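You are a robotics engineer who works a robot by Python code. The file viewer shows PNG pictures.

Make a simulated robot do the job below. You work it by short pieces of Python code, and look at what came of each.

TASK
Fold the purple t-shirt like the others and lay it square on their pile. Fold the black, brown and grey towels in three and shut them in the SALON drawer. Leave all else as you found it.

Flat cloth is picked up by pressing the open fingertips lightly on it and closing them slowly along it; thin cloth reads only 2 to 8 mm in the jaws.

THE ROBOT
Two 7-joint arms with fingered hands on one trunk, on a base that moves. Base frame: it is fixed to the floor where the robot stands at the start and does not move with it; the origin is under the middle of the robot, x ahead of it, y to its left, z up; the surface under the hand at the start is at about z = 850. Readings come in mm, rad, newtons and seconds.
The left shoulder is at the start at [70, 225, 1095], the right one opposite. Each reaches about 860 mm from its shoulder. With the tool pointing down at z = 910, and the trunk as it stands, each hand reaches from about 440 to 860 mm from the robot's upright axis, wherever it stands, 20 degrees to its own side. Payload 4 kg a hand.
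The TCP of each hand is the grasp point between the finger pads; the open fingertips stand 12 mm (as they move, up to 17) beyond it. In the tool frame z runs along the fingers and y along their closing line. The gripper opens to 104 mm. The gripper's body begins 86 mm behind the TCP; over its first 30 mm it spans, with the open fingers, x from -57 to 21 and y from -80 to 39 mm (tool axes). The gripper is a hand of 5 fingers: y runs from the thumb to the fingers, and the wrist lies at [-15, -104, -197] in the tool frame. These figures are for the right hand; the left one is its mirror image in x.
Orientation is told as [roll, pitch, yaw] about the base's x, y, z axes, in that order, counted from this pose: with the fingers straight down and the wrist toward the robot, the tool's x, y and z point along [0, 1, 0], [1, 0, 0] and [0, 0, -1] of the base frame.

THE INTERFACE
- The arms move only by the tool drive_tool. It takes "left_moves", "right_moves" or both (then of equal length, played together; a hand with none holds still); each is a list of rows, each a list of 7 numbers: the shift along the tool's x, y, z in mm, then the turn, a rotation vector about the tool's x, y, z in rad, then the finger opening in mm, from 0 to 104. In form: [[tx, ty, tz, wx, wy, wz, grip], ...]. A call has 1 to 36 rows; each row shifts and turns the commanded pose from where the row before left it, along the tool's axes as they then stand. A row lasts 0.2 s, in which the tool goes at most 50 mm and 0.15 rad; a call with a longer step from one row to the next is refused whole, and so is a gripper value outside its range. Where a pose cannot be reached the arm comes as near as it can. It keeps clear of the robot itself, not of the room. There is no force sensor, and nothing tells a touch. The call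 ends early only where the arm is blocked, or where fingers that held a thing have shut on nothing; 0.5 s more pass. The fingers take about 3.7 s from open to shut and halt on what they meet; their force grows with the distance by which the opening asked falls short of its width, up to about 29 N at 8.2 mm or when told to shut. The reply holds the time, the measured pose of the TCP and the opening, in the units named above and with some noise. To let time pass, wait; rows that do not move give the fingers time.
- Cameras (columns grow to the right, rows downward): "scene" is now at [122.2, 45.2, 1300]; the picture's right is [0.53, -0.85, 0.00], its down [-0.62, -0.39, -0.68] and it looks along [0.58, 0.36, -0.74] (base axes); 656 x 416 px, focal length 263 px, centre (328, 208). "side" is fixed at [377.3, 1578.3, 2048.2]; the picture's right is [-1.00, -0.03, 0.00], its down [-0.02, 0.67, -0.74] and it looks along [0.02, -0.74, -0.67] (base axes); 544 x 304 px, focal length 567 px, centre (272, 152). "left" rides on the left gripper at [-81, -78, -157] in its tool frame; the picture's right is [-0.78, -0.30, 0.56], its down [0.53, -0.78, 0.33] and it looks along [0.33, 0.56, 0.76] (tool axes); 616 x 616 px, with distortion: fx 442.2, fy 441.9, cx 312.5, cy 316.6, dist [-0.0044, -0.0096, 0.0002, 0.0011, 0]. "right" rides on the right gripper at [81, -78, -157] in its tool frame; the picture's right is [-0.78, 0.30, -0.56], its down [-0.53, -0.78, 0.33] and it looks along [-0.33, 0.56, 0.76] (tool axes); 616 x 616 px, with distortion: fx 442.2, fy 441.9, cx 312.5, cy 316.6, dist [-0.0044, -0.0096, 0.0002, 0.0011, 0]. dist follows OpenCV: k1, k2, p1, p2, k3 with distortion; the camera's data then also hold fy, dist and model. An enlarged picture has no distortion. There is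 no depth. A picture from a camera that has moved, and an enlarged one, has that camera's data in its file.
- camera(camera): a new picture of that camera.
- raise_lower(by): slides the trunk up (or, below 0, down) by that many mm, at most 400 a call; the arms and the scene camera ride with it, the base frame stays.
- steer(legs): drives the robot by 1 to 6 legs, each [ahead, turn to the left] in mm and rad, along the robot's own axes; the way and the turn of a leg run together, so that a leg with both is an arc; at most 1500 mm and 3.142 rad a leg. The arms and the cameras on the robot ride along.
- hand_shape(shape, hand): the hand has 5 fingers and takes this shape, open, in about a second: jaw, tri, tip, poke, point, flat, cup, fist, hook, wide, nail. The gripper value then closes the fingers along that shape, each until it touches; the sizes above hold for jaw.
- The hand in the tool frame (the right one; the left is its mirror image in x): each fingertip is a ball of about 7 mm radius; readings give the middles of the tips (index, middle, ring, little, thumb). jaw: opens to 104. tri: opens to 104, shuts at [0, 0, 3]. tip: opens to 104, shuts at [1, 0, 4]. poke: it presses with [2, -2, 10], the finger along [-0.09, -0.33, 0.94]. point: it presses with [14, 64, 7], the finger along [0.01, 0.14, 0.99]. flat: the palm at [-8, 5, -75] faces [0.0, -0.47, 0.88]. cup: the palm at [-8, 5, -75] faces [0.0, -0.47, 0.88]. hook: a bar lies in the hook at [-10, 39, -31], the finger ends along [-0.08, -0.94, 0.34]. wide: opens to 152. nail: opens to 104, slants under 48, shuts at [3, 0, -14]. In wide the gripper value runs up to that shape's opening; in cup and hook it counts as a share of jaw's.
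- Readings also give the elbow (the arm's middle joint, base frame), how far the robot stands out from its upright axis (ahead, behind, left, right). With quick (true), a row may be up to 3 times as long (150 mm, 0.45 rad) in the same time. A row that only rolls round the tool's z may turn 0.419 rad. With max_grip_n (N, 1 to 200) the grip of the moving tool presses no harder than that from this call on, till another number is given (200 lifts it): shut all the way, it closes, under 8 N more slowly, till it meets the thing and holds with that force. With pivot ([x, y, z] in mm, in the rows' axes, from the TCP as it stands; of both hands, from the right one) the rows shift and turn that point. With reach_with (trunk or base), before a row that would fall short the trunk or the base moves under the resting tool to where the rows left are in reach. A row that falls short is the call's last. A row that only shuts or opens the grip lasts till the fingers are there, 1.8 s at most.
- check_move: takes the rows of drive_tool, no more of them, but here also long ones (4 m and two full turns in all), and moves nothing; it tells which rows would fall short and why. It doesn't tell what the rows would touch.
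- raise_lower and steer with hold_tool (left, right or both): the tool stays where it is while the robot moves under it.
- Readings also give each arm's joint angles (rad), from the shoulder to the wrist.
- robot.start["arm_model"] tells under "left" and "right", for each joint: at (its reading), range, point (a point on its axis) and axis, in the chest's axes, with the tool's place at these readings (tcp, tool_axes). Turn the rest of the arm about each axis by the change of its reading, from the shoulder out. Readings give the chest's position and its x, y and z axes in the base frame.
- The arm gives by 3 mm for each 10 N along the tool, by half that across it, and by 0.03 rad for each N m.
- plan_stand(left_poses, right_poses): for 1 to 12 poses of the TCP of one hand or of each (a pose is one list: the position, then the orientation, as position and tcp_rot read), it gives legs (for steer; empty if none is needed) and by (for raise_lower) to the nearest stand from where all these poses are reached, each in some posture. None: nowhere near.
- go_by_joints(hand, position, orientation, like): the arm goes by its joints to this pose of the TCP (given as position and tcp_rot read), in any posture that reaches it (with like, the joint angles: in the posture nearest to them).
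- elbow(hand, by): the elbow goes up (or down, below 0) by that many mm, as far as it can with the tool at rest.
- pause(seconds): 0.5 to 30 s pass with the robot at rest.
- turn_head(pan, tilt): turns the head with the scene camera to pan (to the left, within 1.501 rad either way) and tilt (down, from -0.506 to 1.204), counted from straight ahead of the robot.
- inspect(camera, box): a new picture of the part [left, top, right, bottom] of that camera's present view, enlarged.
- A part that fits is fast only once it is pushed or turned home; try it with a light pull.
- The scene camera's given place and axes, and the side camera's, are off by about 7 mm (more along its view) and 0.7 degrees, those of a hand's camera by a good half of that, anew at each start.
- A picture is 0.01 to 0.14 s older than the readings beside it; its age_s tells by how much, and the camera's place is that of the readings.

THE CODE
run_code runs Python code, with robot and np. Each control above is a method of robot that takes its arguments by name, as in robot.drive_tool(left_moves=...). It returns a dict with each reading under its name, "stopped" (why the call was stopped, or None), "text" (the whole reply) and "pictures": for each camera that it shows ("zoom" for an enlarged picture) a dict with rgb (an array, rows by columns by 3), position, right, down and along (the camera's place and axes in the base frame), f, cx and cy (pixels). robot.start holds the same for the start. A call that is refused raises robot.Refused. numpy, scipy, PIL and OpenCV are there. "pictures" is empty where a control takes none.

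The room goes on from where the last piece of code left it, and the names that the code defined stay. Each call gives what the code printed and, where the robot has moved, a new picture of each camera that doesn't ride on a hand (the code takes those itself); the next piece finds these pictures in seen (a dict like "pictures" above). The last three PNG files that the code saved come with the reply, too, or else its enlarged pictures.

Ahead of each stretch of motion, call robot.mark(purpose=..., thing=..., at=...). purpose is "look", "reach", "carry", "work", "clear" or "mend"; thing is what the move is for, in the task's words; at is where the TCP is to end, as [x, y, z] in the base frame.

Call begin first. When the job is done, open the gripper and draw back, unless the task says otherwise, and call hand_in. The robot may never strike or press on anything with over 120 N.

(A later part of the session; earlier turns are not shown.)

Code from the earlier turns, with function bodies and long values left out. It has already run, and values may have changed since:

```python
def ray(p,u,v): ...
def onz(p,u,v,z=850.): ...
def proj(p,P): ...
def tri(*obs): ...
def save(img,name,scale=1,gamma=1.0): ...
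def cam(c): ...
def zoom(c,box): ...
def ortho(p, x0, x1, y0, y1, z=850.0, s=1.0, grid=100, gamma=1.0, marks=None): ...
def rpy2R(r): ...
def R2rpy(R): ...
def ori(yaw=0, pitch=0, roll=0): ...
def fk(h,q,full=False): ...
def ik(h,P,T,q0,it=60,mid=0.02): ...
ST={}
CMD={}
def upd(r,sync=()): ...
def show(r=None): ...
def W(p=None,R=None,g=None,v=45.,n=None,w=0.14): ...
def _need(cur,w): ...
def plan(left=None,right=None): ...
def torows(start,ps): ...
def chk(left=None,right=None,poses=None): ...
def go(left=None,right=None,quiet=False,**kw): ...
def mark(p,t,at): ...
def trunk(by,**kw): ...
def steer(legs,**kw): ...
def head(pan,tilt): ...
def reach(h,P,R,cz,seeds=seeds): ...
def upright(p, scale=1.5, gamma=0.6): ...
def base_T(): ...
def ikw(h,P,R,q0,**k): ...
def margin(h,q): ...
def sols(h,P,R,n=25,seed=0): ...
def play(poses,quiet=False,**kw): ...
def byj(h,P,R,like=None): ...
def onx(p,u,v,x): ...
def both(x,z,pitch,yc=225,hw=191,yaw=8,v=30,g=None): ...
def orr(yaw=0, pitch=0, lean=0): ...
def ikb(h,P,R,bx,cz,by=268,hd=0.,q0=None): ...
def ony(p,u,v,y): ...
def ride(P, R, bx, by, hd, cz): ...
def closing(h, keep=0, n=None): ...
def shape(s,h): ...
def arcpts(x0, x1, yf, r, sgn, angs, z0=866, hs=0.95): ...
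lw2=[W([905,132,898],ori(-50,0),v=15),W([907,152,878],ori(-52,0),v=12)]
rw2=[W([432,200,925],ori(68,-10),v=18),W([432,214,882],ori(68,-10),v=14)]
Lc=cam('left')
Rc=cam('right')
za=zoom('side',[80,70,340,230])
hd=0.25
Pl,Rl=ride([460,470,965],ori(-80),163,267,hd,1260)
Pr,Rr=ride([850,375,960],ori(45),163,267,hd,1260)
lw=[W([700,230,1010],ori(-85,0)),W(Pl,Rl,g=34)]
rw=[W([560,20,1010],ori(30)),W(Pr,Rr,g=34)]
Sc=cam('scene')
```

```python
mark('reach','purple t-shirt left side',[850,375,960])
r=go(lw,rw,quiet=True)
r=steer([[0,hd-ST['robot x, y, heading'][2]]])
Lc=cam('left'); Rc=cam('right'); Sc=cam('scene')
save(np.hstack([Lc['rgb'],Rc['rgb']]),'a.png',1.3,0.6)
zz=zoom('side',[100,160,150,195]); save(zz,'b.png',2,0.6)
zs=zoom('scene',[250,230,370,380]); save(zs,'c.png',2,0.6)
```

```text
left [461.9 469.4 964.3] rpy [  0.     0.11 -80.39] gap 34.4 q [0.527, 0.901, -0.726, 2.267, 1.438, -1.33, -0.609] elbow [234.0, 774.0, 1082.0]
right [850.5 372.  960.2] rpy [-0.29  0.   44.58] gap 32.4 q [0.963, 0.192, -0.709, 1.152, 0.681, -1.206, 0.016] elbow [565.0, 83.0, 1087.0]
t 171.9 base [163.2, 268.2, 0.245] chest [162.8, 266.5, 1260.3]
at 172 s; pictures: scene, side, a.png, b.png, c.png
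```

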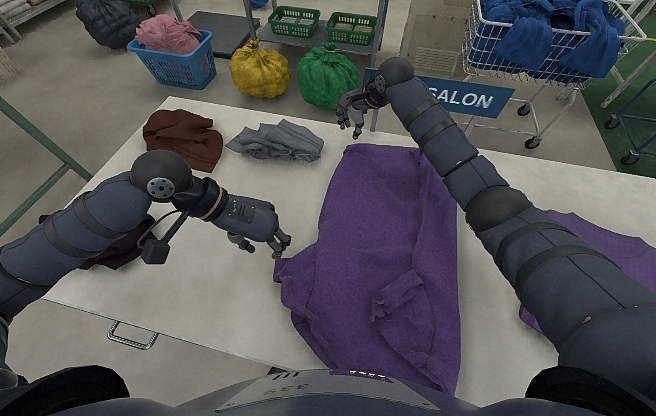

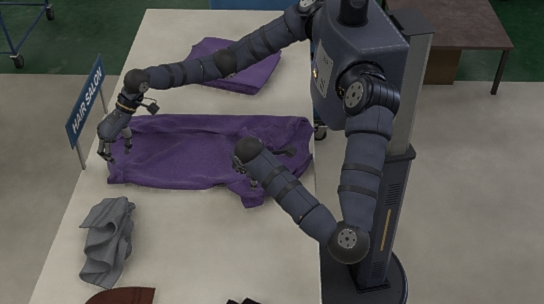

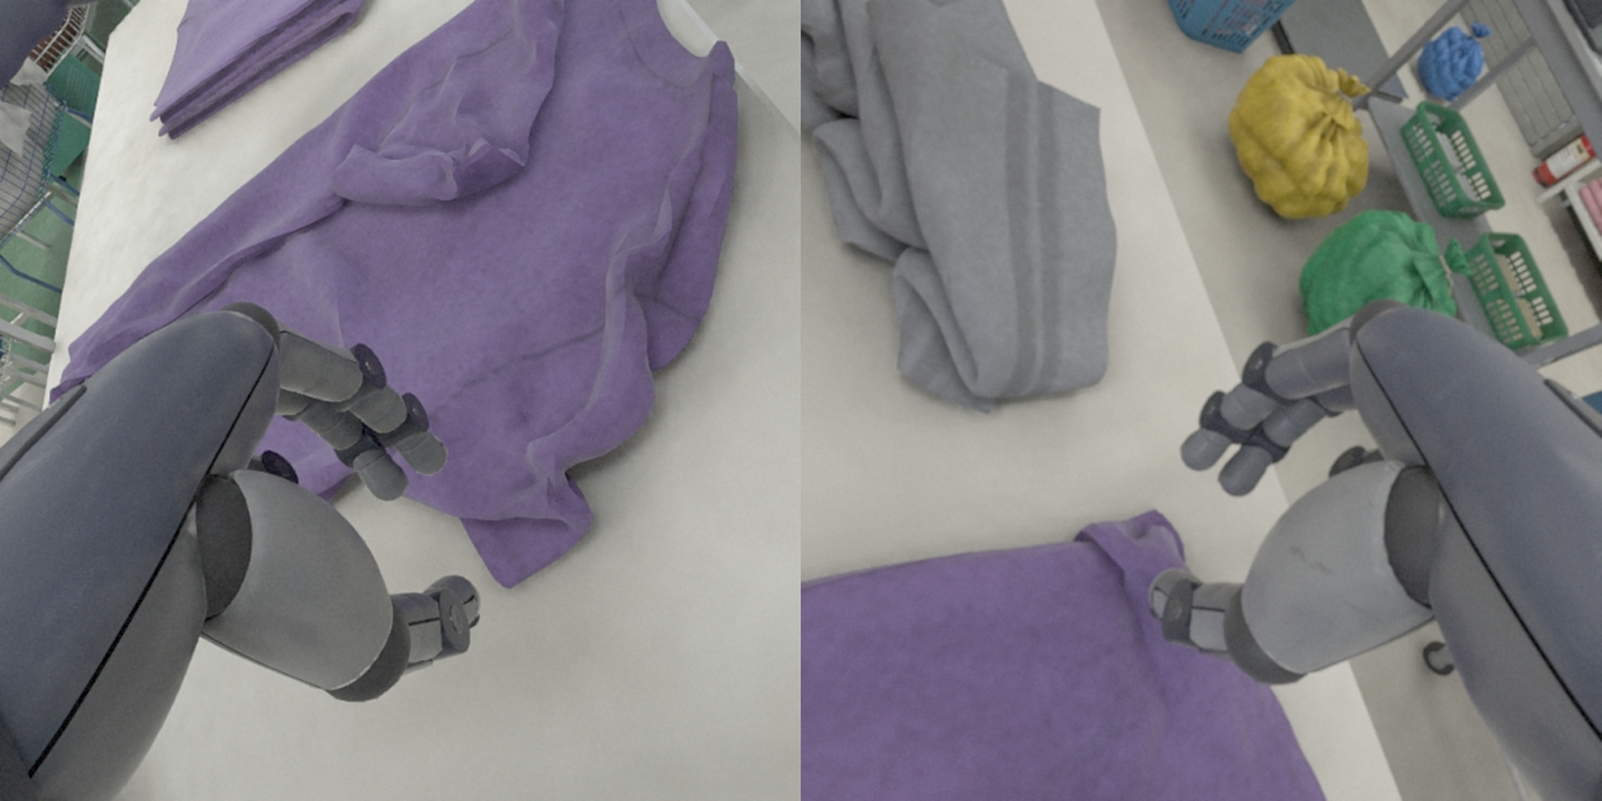

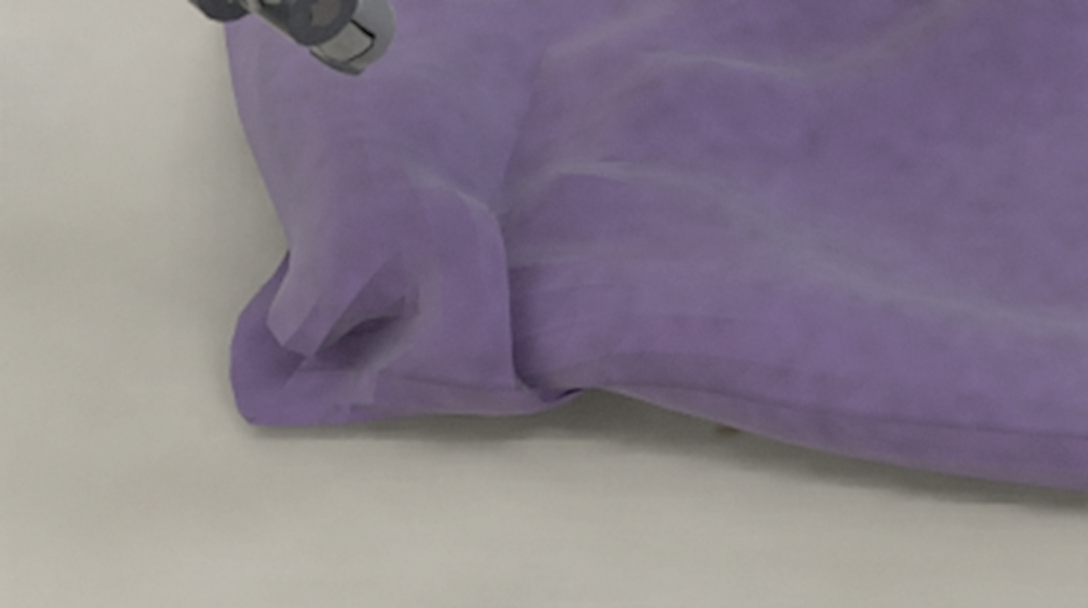

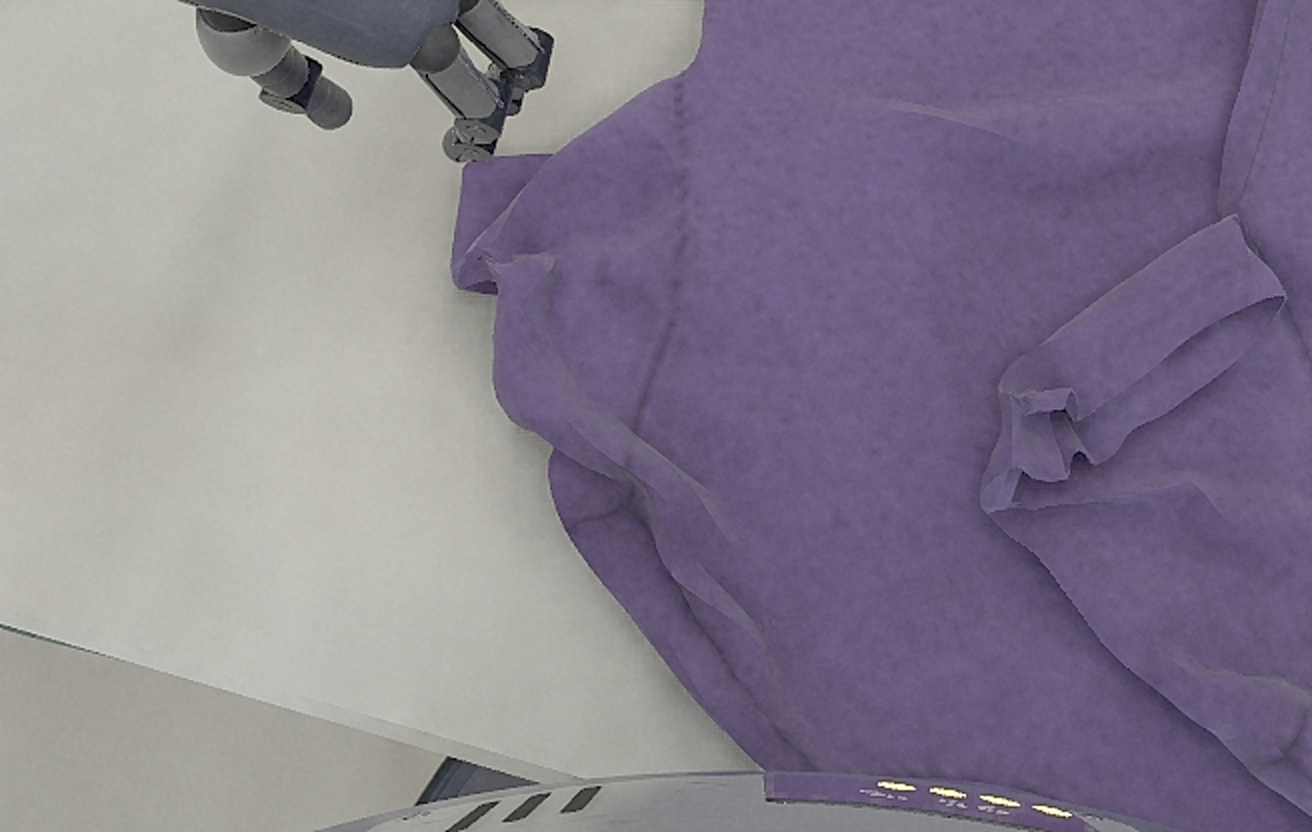

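```python
print('tab',tri((Lc,507/1.3,587/1.3),(zs,466/2,162/2)))
zh=zoom('scene',[320,125,390,175]); save(zh,'c.png',1.5,0.6)
save(ortho(Lc,270,600,250,550,z=858,s=3,grid=25,gamma=0.6),'a.png')
save(ortho(Rc,780,960,280,480,z=862,s=4,grid=25,gamma=0.6),'b.png')
```

```text
tab (array([483.71, 475.42, 849.98]), [1.4, 1.4])
at 172 s; pictures: c.png, a.png, b.png
```

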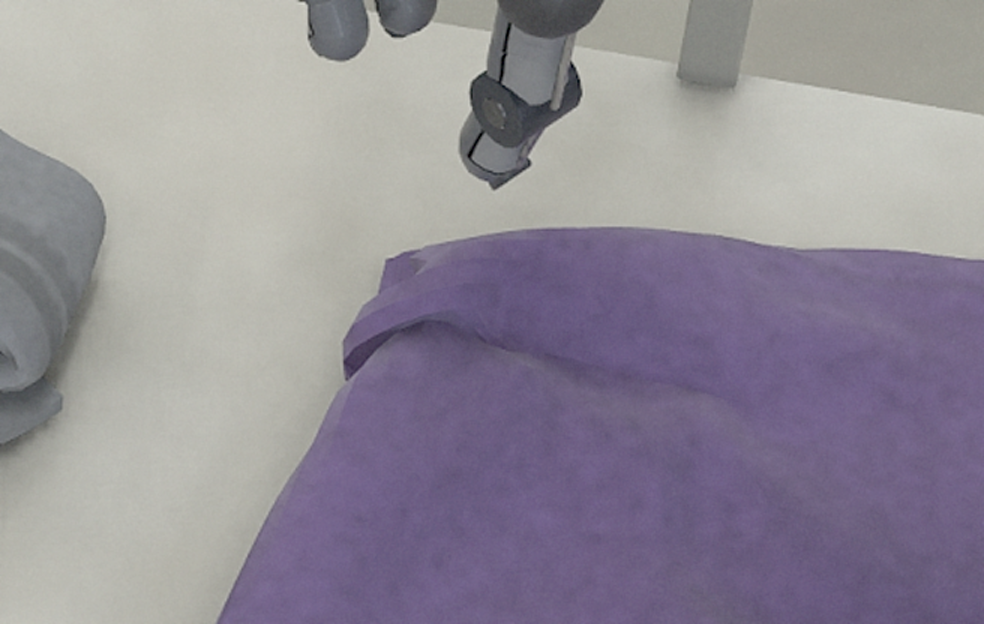

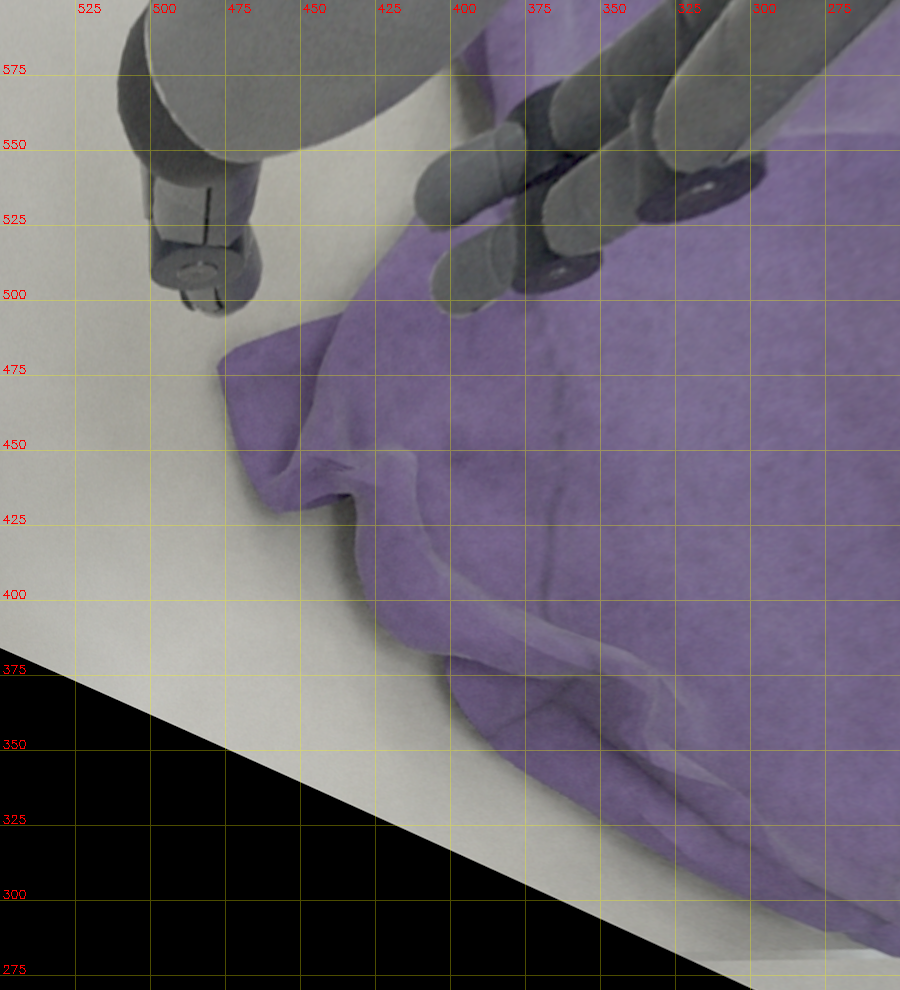

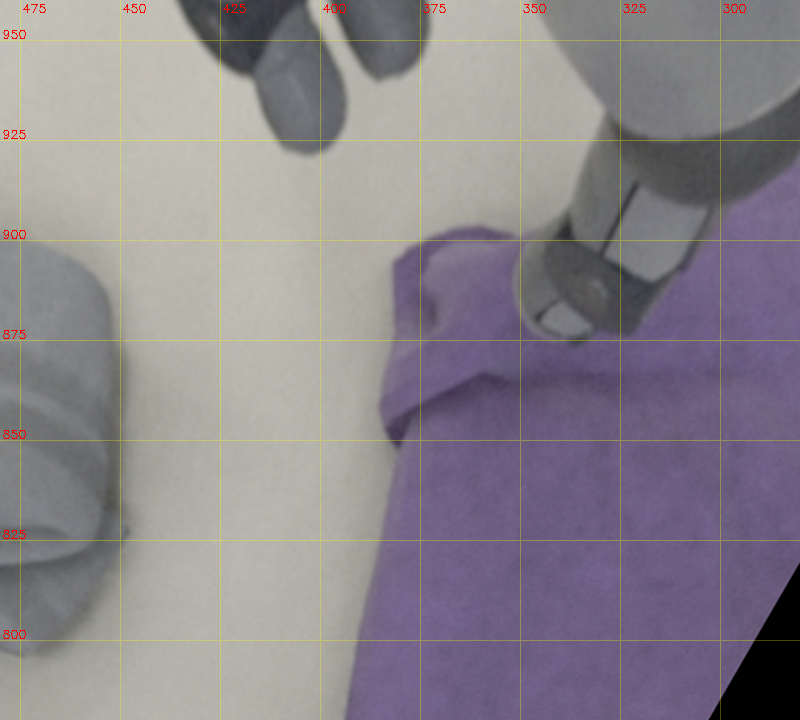

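```python
mark('reach','purple t-shirt left side',[884,370,863])
lw=[W([475,464,900],ori(15),g=26,v=30),W([475,464,862.5],v=12)]
rw=[W([883,370,900],ori(45),g=32,v=30),W([884,370,863],v=12)]
chk(lw,rw)
r=go(lw,rw)
Lc0=cam('left')
r=go(closing('left',0,n=6),closing('right',0,n=6))
Lc1=cam('left'); Rc1=cam('right')
mark('work','purple t-shirt left side',[895,368,905])
r=go([W([468,462,920],ori(5),v=14)],[W([895,368,900],v=12)])
Lc=cam('left'); Rc=cam('right'); save(np.hstack([Lc['rgb'],Rc['rgb']]),'c.png',1.2,0.6)
save(np.hstack([Lc0['rgb'],Lc1['rgb']]),'a.png',1.2,0.6)
za=zoom('side',[80,70,340,230]); save(za,'b.png',2.4,0.6)
```

```text
check 16 rows: every row is in reach
left fingertips at the last pose, as now bent (base frame): [[500.0, 462.0, 858.0], [495.0, 479.0, 858.0], [461.0, 487.0, 918.0], [457.0, 498.0, 924.0], [450.0, 458.0, 859.0]]
right fingertips at the last pose, as now bent (base frame): [[894.0, 394.0, 860.0], [907.0, 381.0, 860.0], [896.0, 348.0, 919.0], [903.0, 340.0, 926.0], [866.0, 353.0, 861.0]]
left [474.7 463.3 862.9] rpy [-0.29  0.23 14.9 ] gap 25.8 q [-0.003, 0.524, -0.798, 2.353, -0.157, -1.564, 0.932] elbow [153.0, 654.0, 967.0]
right [883.6 370.1 865.4] rpy [-0.29  0.   45.09] gap 32.5 q [0.972, 0.08, -0.698, 0.717, 0.733, -0.911, -0.227] elbow [560.0, 119.0, 1087.0]
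t 175.6 base [163.2, 268.2, 0.245] chest [161.5, 266.9, 1260.4]
left [474.6 463.7 862.5] rpy [-0.29  0.11 14.9 ] gap 0.1 q [-0.005, 0.525, -0.798, 2.354, -0.159, -1.562, 0.934] elbow [152.0, 654.0, 968.0]
right [884.2 369.8 864.8] rpy [-0.29  0.   45.09] gap 0.6 q [0.97, 0.082, -0.698, 0.721, 0.731, -0.909, -0.225] elbow [560.0, 118.0, 1087.0]
t 178.4 base [163.3, 268.2, 0.245] chest [162.2, 267.0, 1260.3]
NOTE: ['stopped in row 5 (left hand): the held thing left the tool; the commanded pose is now the measured one']
STOPPED: stopped in row 5 (left hand): the held thing left the tool; the commanded pose is now the measured one
left [468.  461.9 918.8] rpy [-0.11  0.    4.93] gap 0.0 q [0.08, 0.565, -0.752, 2.51, 0.028, -1.663, 0.787] elbow [174.0, 672.0, 977.0]
right [894.4 367.5 900.5] rpy [-0.29  0.11 45.09] gap 0.0 q [1.021, 0.094, -0.684, 0.744, 0.742, -0.981, -0.218] elbow [569.0, 116.0, 1101.0]
t 180.0 base [163.2, 268.2, 0.245] chest [162.4, 267.2, 1260.3]
at 180 s; pictures: scene, side, c.png, a.png, b.png
```

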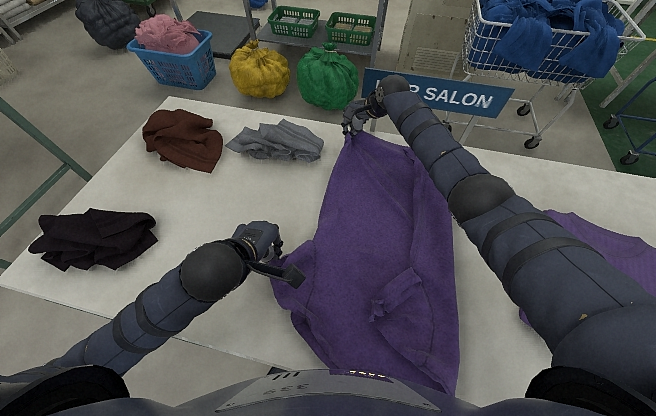

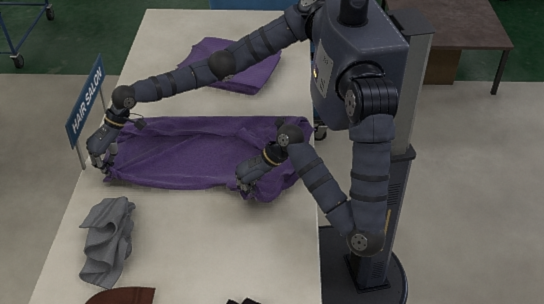

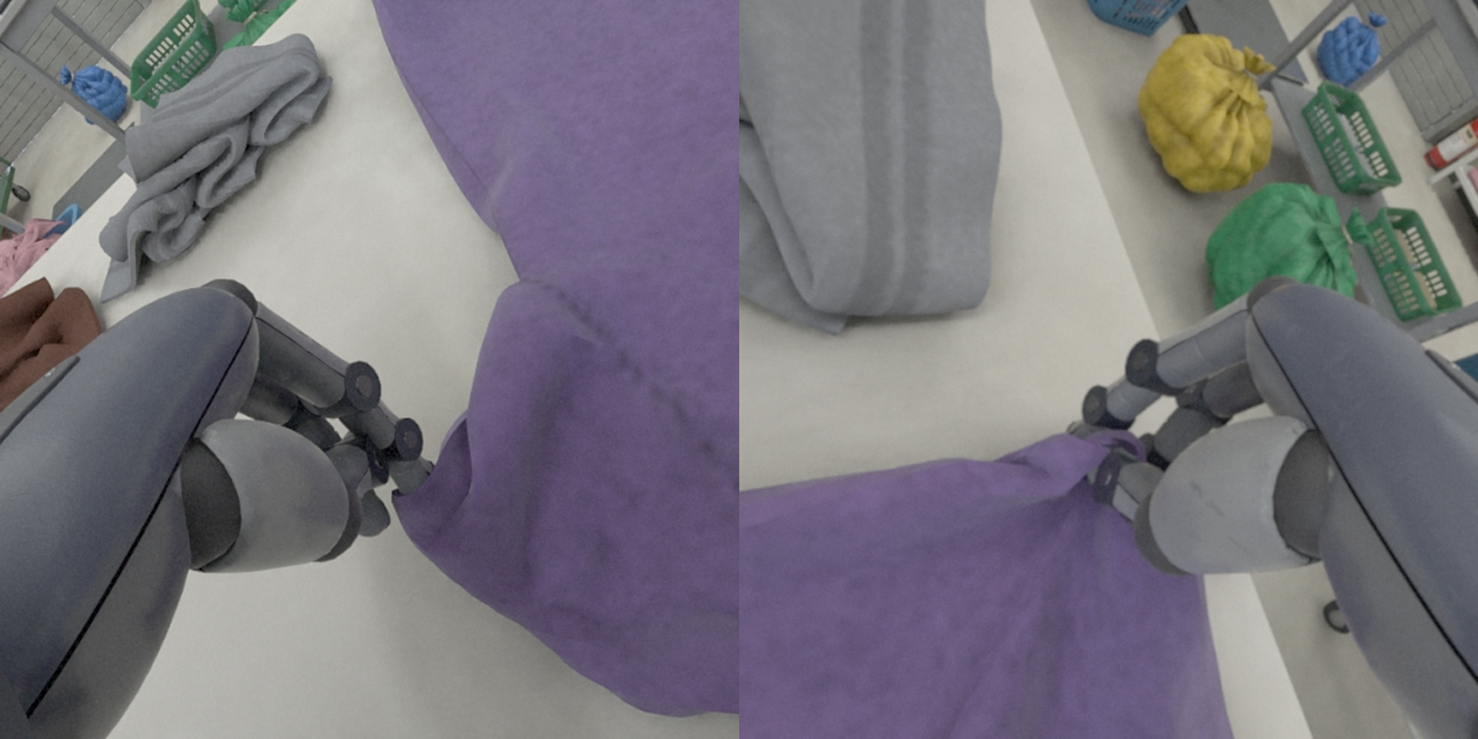

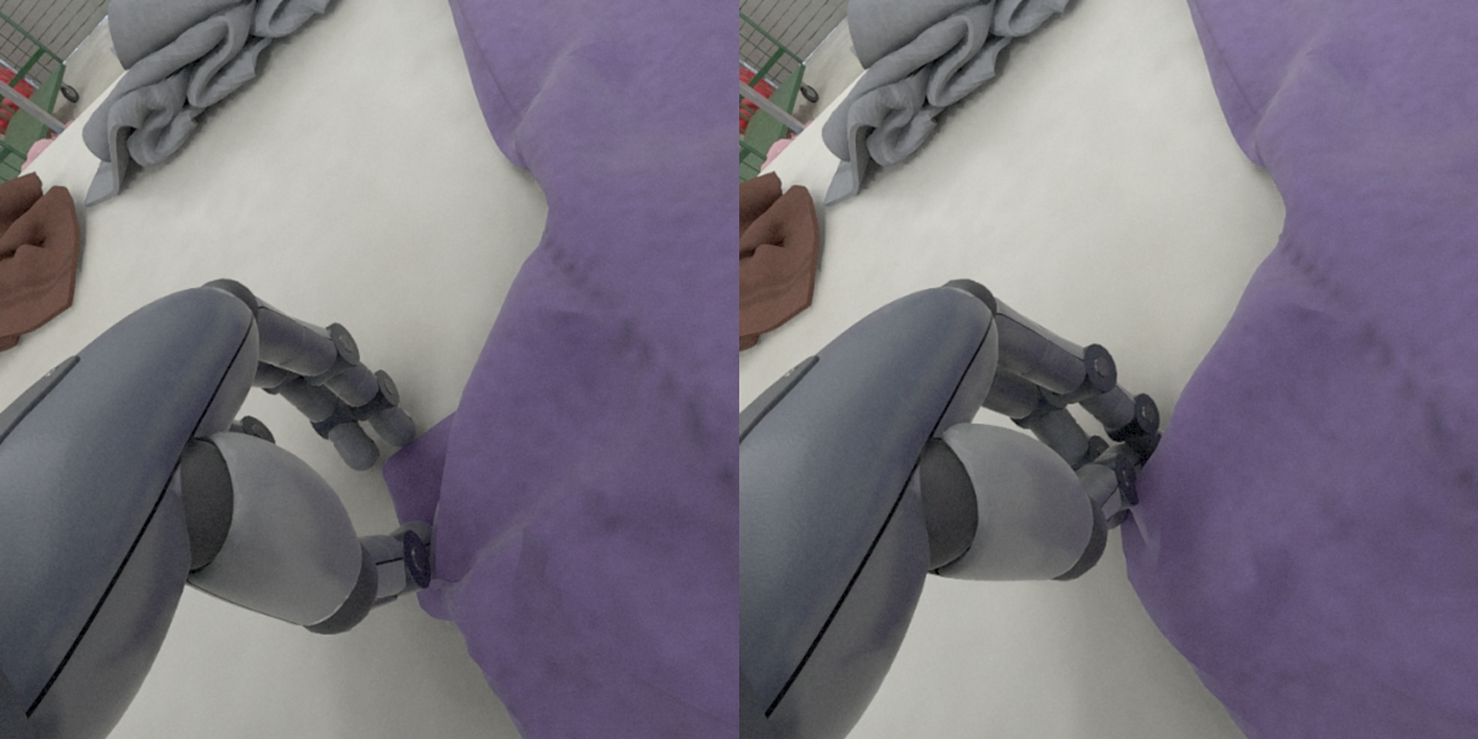

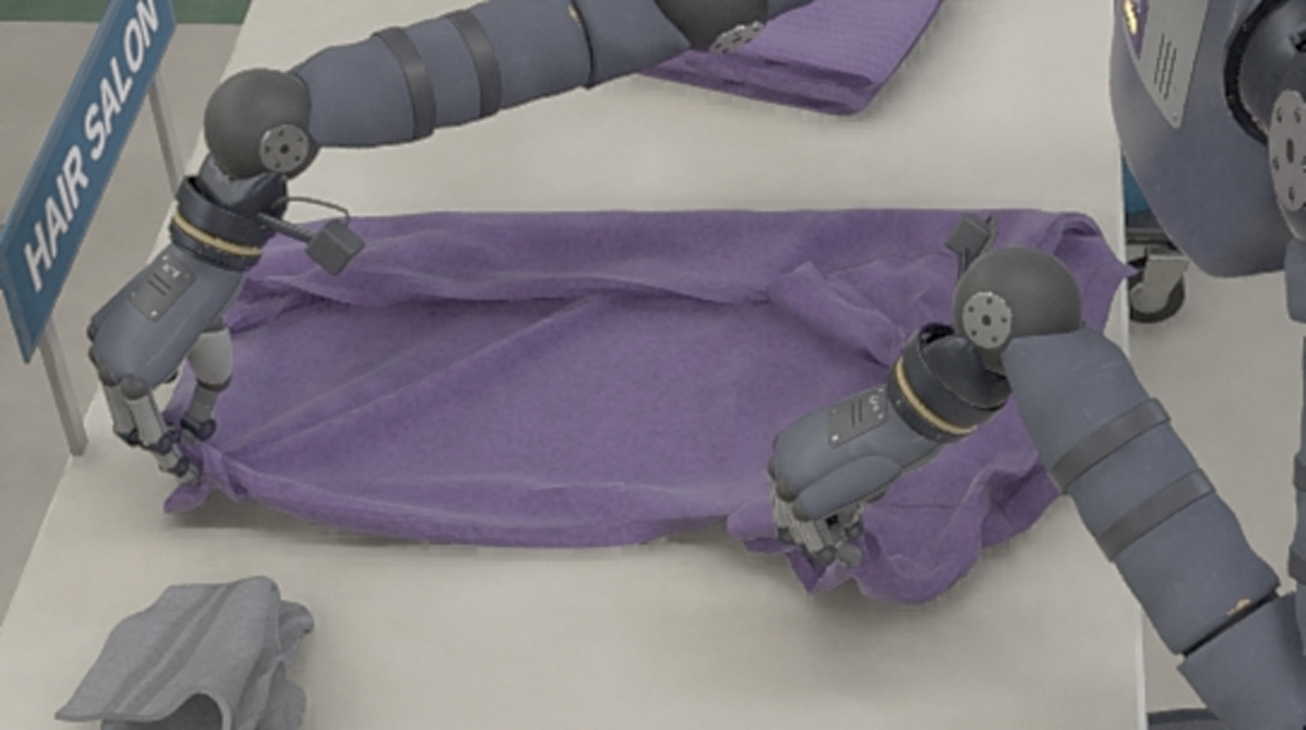

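```python
CMD['left'][2]=0
mark('mend','purple t-shirt left sleeve',[485,490,950])
r=go([W([485,495,950],ori(-55),g=34)])
Lc=cam('left'); zs=zoom('scene',[240,220,360,370])
save(Lc,'a.png',1.5,0.6); save(zs,'b.png',2,0.6)
save(ortho(Lc,300,600,280,580,z=858,s=3,grid=25,gamma=0.6),'c.png')
```

```text
left [485.8 494.5 950.7] rpy [ -0.23  -0.29 -55.29] gap 32.4 q [0.384, 0.958, -0.635, 2.3, 1.19, -1.185, -0.244] elbow [201.0, 778.9, 1081.0]
right [894.5 367.5 900.3] rpy [-0.29  0.11 45.09] gap 0.0 q [1.021, 0.093, -0.684, 0.744, 0.74, -0.979, -0.22] elbow [569.0, 116.0, 1101.0]
t 182.2 base [163.2, 268.2, 0.245] chest [162.4, 267.3, 1260.3]
at 182 s; pictures: scene, side, a.png, b.png, c.png
```

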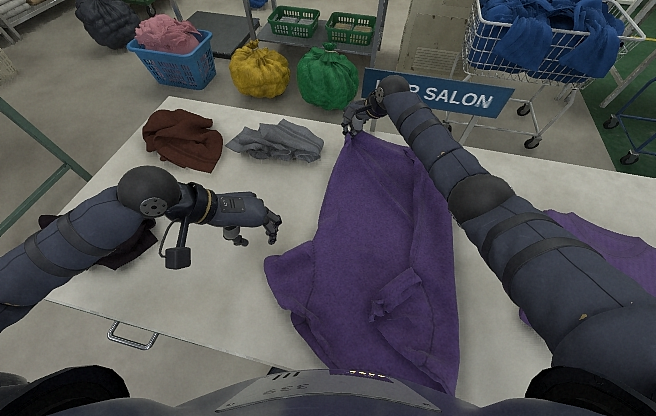

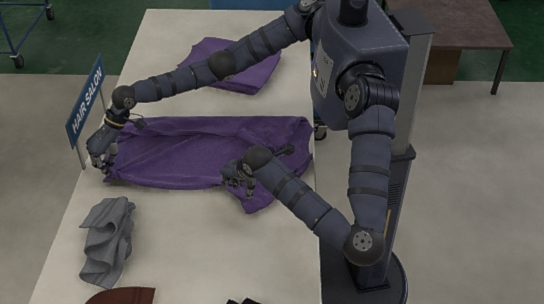

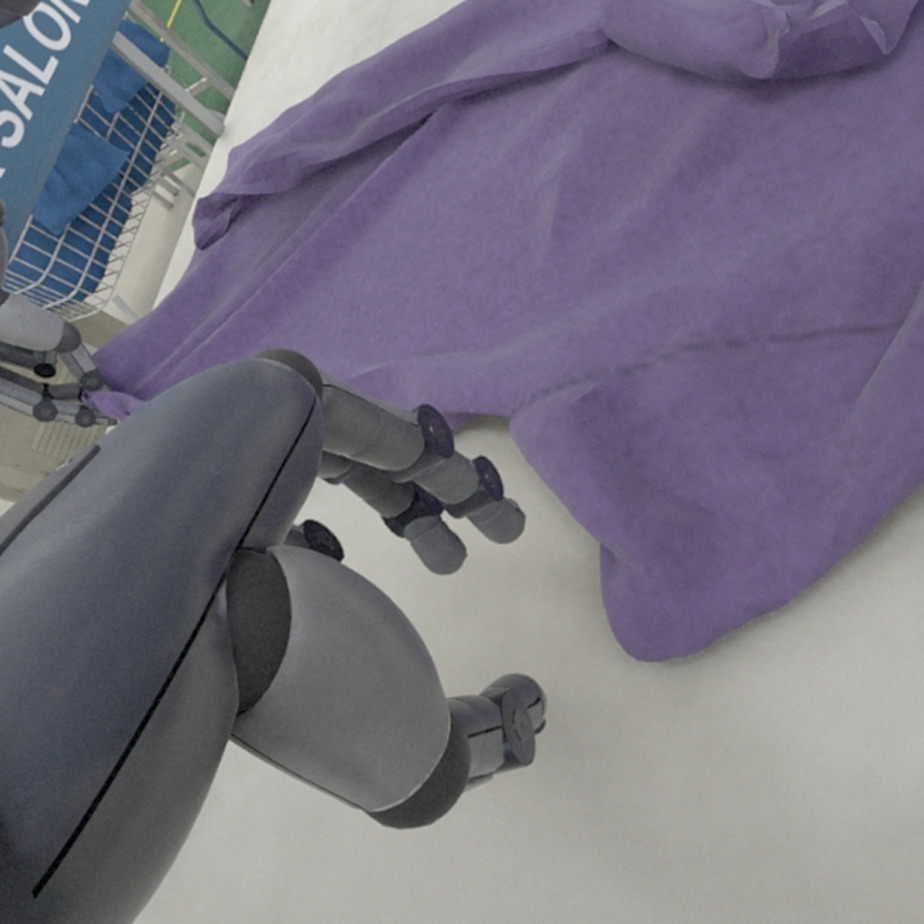

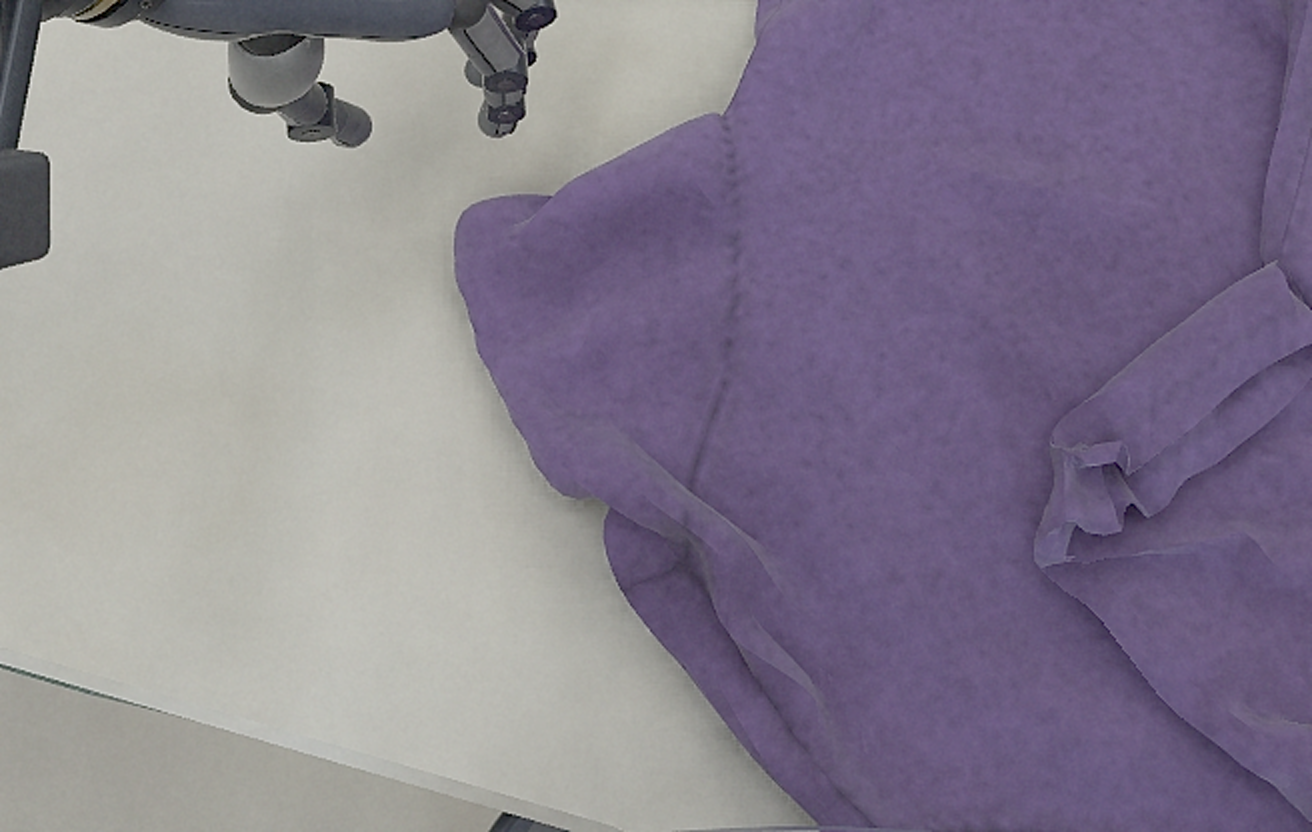

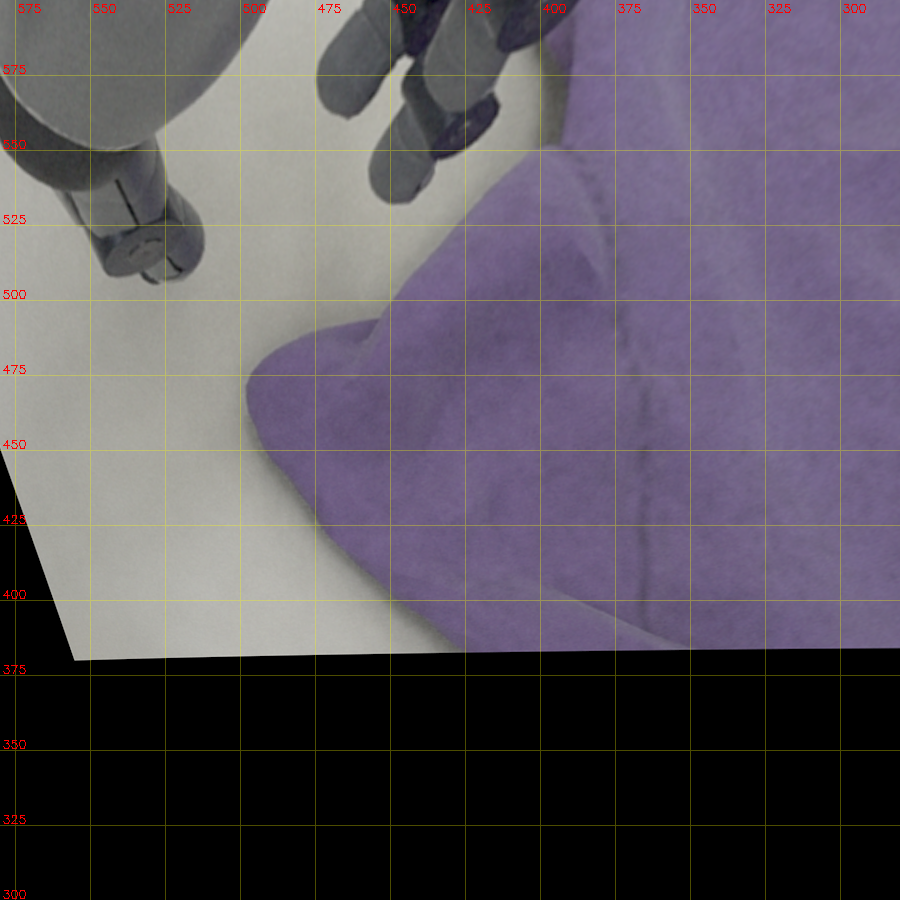

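```python
mark('mend','purple t-shirt left sleeve',[465,463,862])
r=go([W([465,463,895],ori(-85),g=38,v=30),W([465,463,862],v=12)])
r=go(closing('left',0.4))
Lc1=cam('left')
mark('work','purple t-shirt left side',[450,455,925])
r=go([W([452,458,920],v=14)])
Lc=cam('left'); save(np.hstack([Lc1['rgb'],Lc['rgb']]),'a.png',1.2,0.6)
za=zoom('side',[80,70,340,230]); save(za,'b.png',2.4,0.6)
```

```text
left [464.6 462.4 863. ] rpy [  0.    -0.23 -85.08] gap 39.6 q [0.393, 0.827, -0.841, 2.07, 1.318, -1.206, -0.873] elbow [221.0, 753.0, 1049.0]
right [894.4 367.3 900.5] rpy [-0.29  0.11 45.09] gap 0.0 q [1.021, 0.093, -0.684, 0.744, 0.742, -0.979, -0.22] elbow [569.0, 116.0, 1101.0]
t 184.1 base [163.2, 268.2, 0.245] chest [162.2, 267.1, 1260.4]
left [465.  454.5 864.1] rpy [ -0.11  -0.23 -85.08] gap 0.1 q [0.4, 0.806, -0.85, 2.072, 1.302, -1.213, -0.852] elbow [225.0, 749.0, 1045.0]
right [894.1 367.3 900.8] rpy [-0.29  0.   45.09] gap 0.0 q [1.021, 0.093, -0.684, 0.742, 0.742, -0.979, -0.22] elbow [569.0, 116.0, 1101.0]
t 186.8 base [163.2, 268.2, 0.245] chest [161.7, 267.0, 1260.4]
left [451.5 457.9 920.1] rpy [  0.    -0.11 -85.03] gap 0.0 q [0.452, 0.869, -0.794, 2.22, 1.37, -1.285, -0.733] elbow [226.0, 765.0, 1065.0]
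right [894.5 367.4 900.4] rpy [-0.29  0.11 45.09] gap 0.0 q [1.021, 0.093, -0.684, 0.744, 0.742, -0.979, -0.22] elbow [569.0, 116.0, 1101.0]
t 188.3 base [163.2, 268.2, 0.245] chest [162.4, 267.2, 1260.3]
at 189 s; pictures: scene, side, a.png, b.png
```

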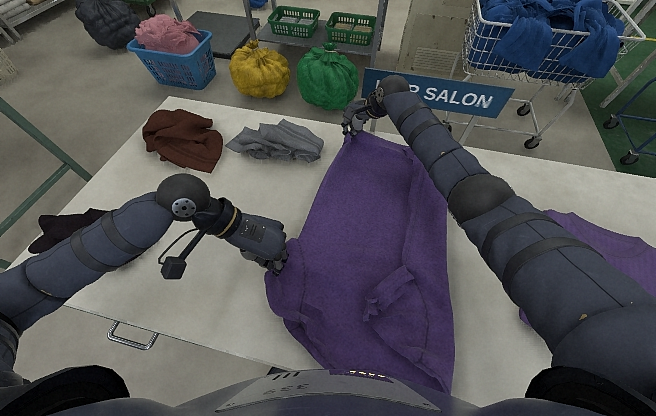

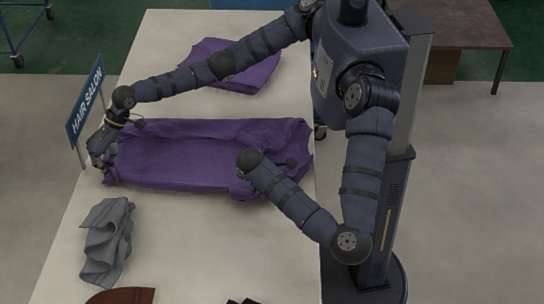

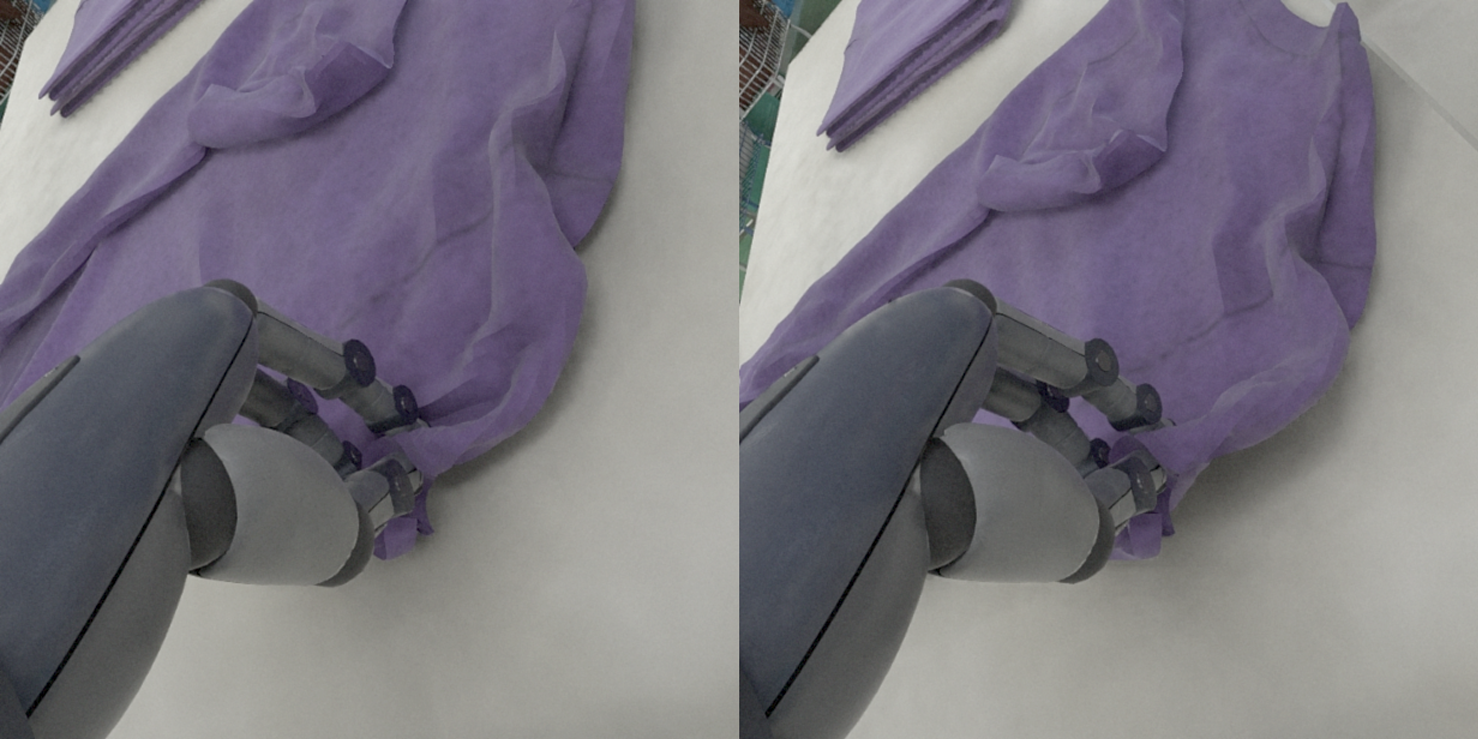

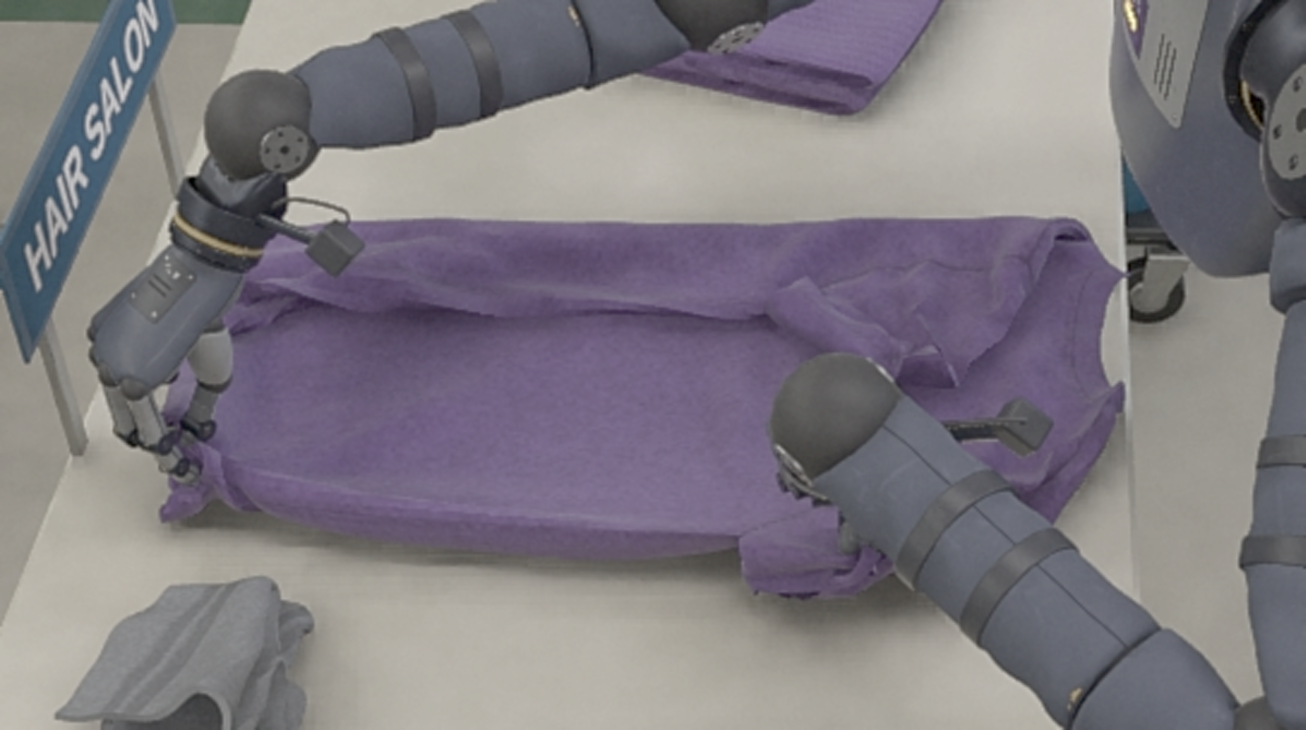

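```python
Sc=cam('scene'); save(ortho(Sc,230,1000,-200,600,z=860,s=1.3,grid=50,gamma=0.6),'a.png')
save(ortho(za,230,1000,-200,600,z=860,s=1.3,grid=50,gamma=0.6),'b.png')
```

```text
at 190 s; pictures: a.png, b.png
```

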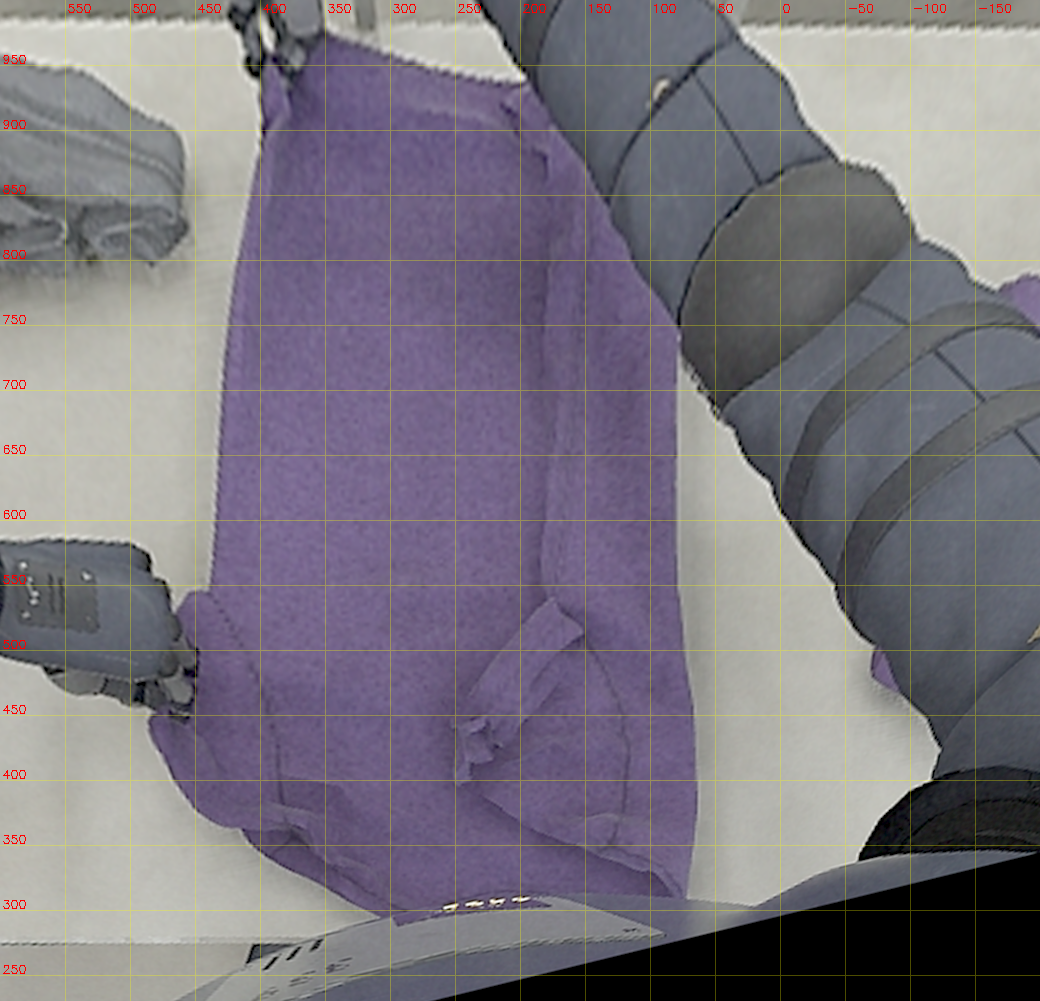

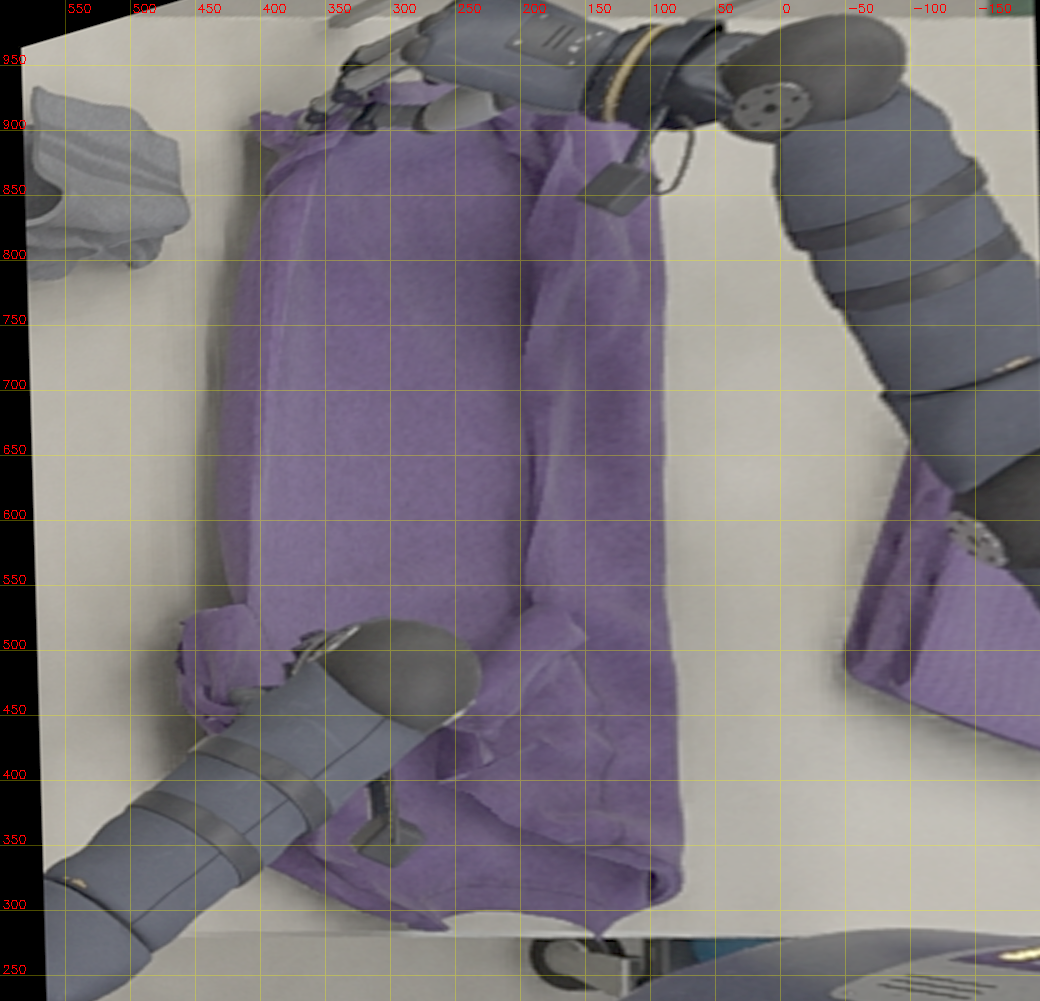

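```python
mark('work','purple t-shirt left side',[898,285,880])
angs=[50,75,100,122,142]
pl=arcpts(448,440,338,134,1,angs)
pr=[[896,362,908],[897,348,917],[898,330,920],[898,312,916],[898,298,905]]
lw=[W(p,ori(-85+17*a/180,-12*a/180),v=26) for p,a in zip(pl,angs)]
rw=[W(p,ori(45)) for p in pr]
chk(lw,rw)
r=go(lw,rw)
za=zoom('side',[80,70,340,230]); save(za,'a.png',2.4,0.6)
Sc=cam('scene'); save(ortho(Sc,230,1000,-200,600,z=860,s=1.3,grid=50,gamma=0.6),'b.png')
Lc=cam('left'); Rc=cam('right'); save(np.hstack([Lc['rgb'],Rc['rgb']]),'c.png',1.2,0.6)
```

```text
check 13 rows: every row is in reach
left fingertips at the last pose, as now bent (base frame): [[431.0, 216.0, 938.0], [449.0, 240.0, 947.0], [467.0, 235.0, 1011.0], [478.0, 239.0, 1016.0], [435.0, 228.0, 944.0]]
right fingertips at the last pose, as now bent (base frame): [[896.0, 316.0, 900.0], [902.0, 288.0, 907.0], [912.0, 277.0, 970.0], [920.0, 268.0, 976.0], [897.0, 305.0, 907.0]]
left [441.3 232.4 944.4] rpy [  0.     9.4  -72.02] gap 0.0 q [0.749, 0.134, -1.3, 2.149, 0.778, -1.588, 0.195] elbow [392.0, 581.0, 1022.0]
right [898.2 297.9 904.8] rpy [ 0.11 -0.23 45.09] gap 0.0 q [0.946, 0.251, -0.628, 0.918, 0.81, -1.049, -0.274] elbow [564.0, 61.0, 1084.0]
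t 193.6 base [163.2, 268.2, 0.245] chest [162.5, 267.8, 1259.9]
at 195 s; pictures: scene, side, a.png, b.png, c.png
```

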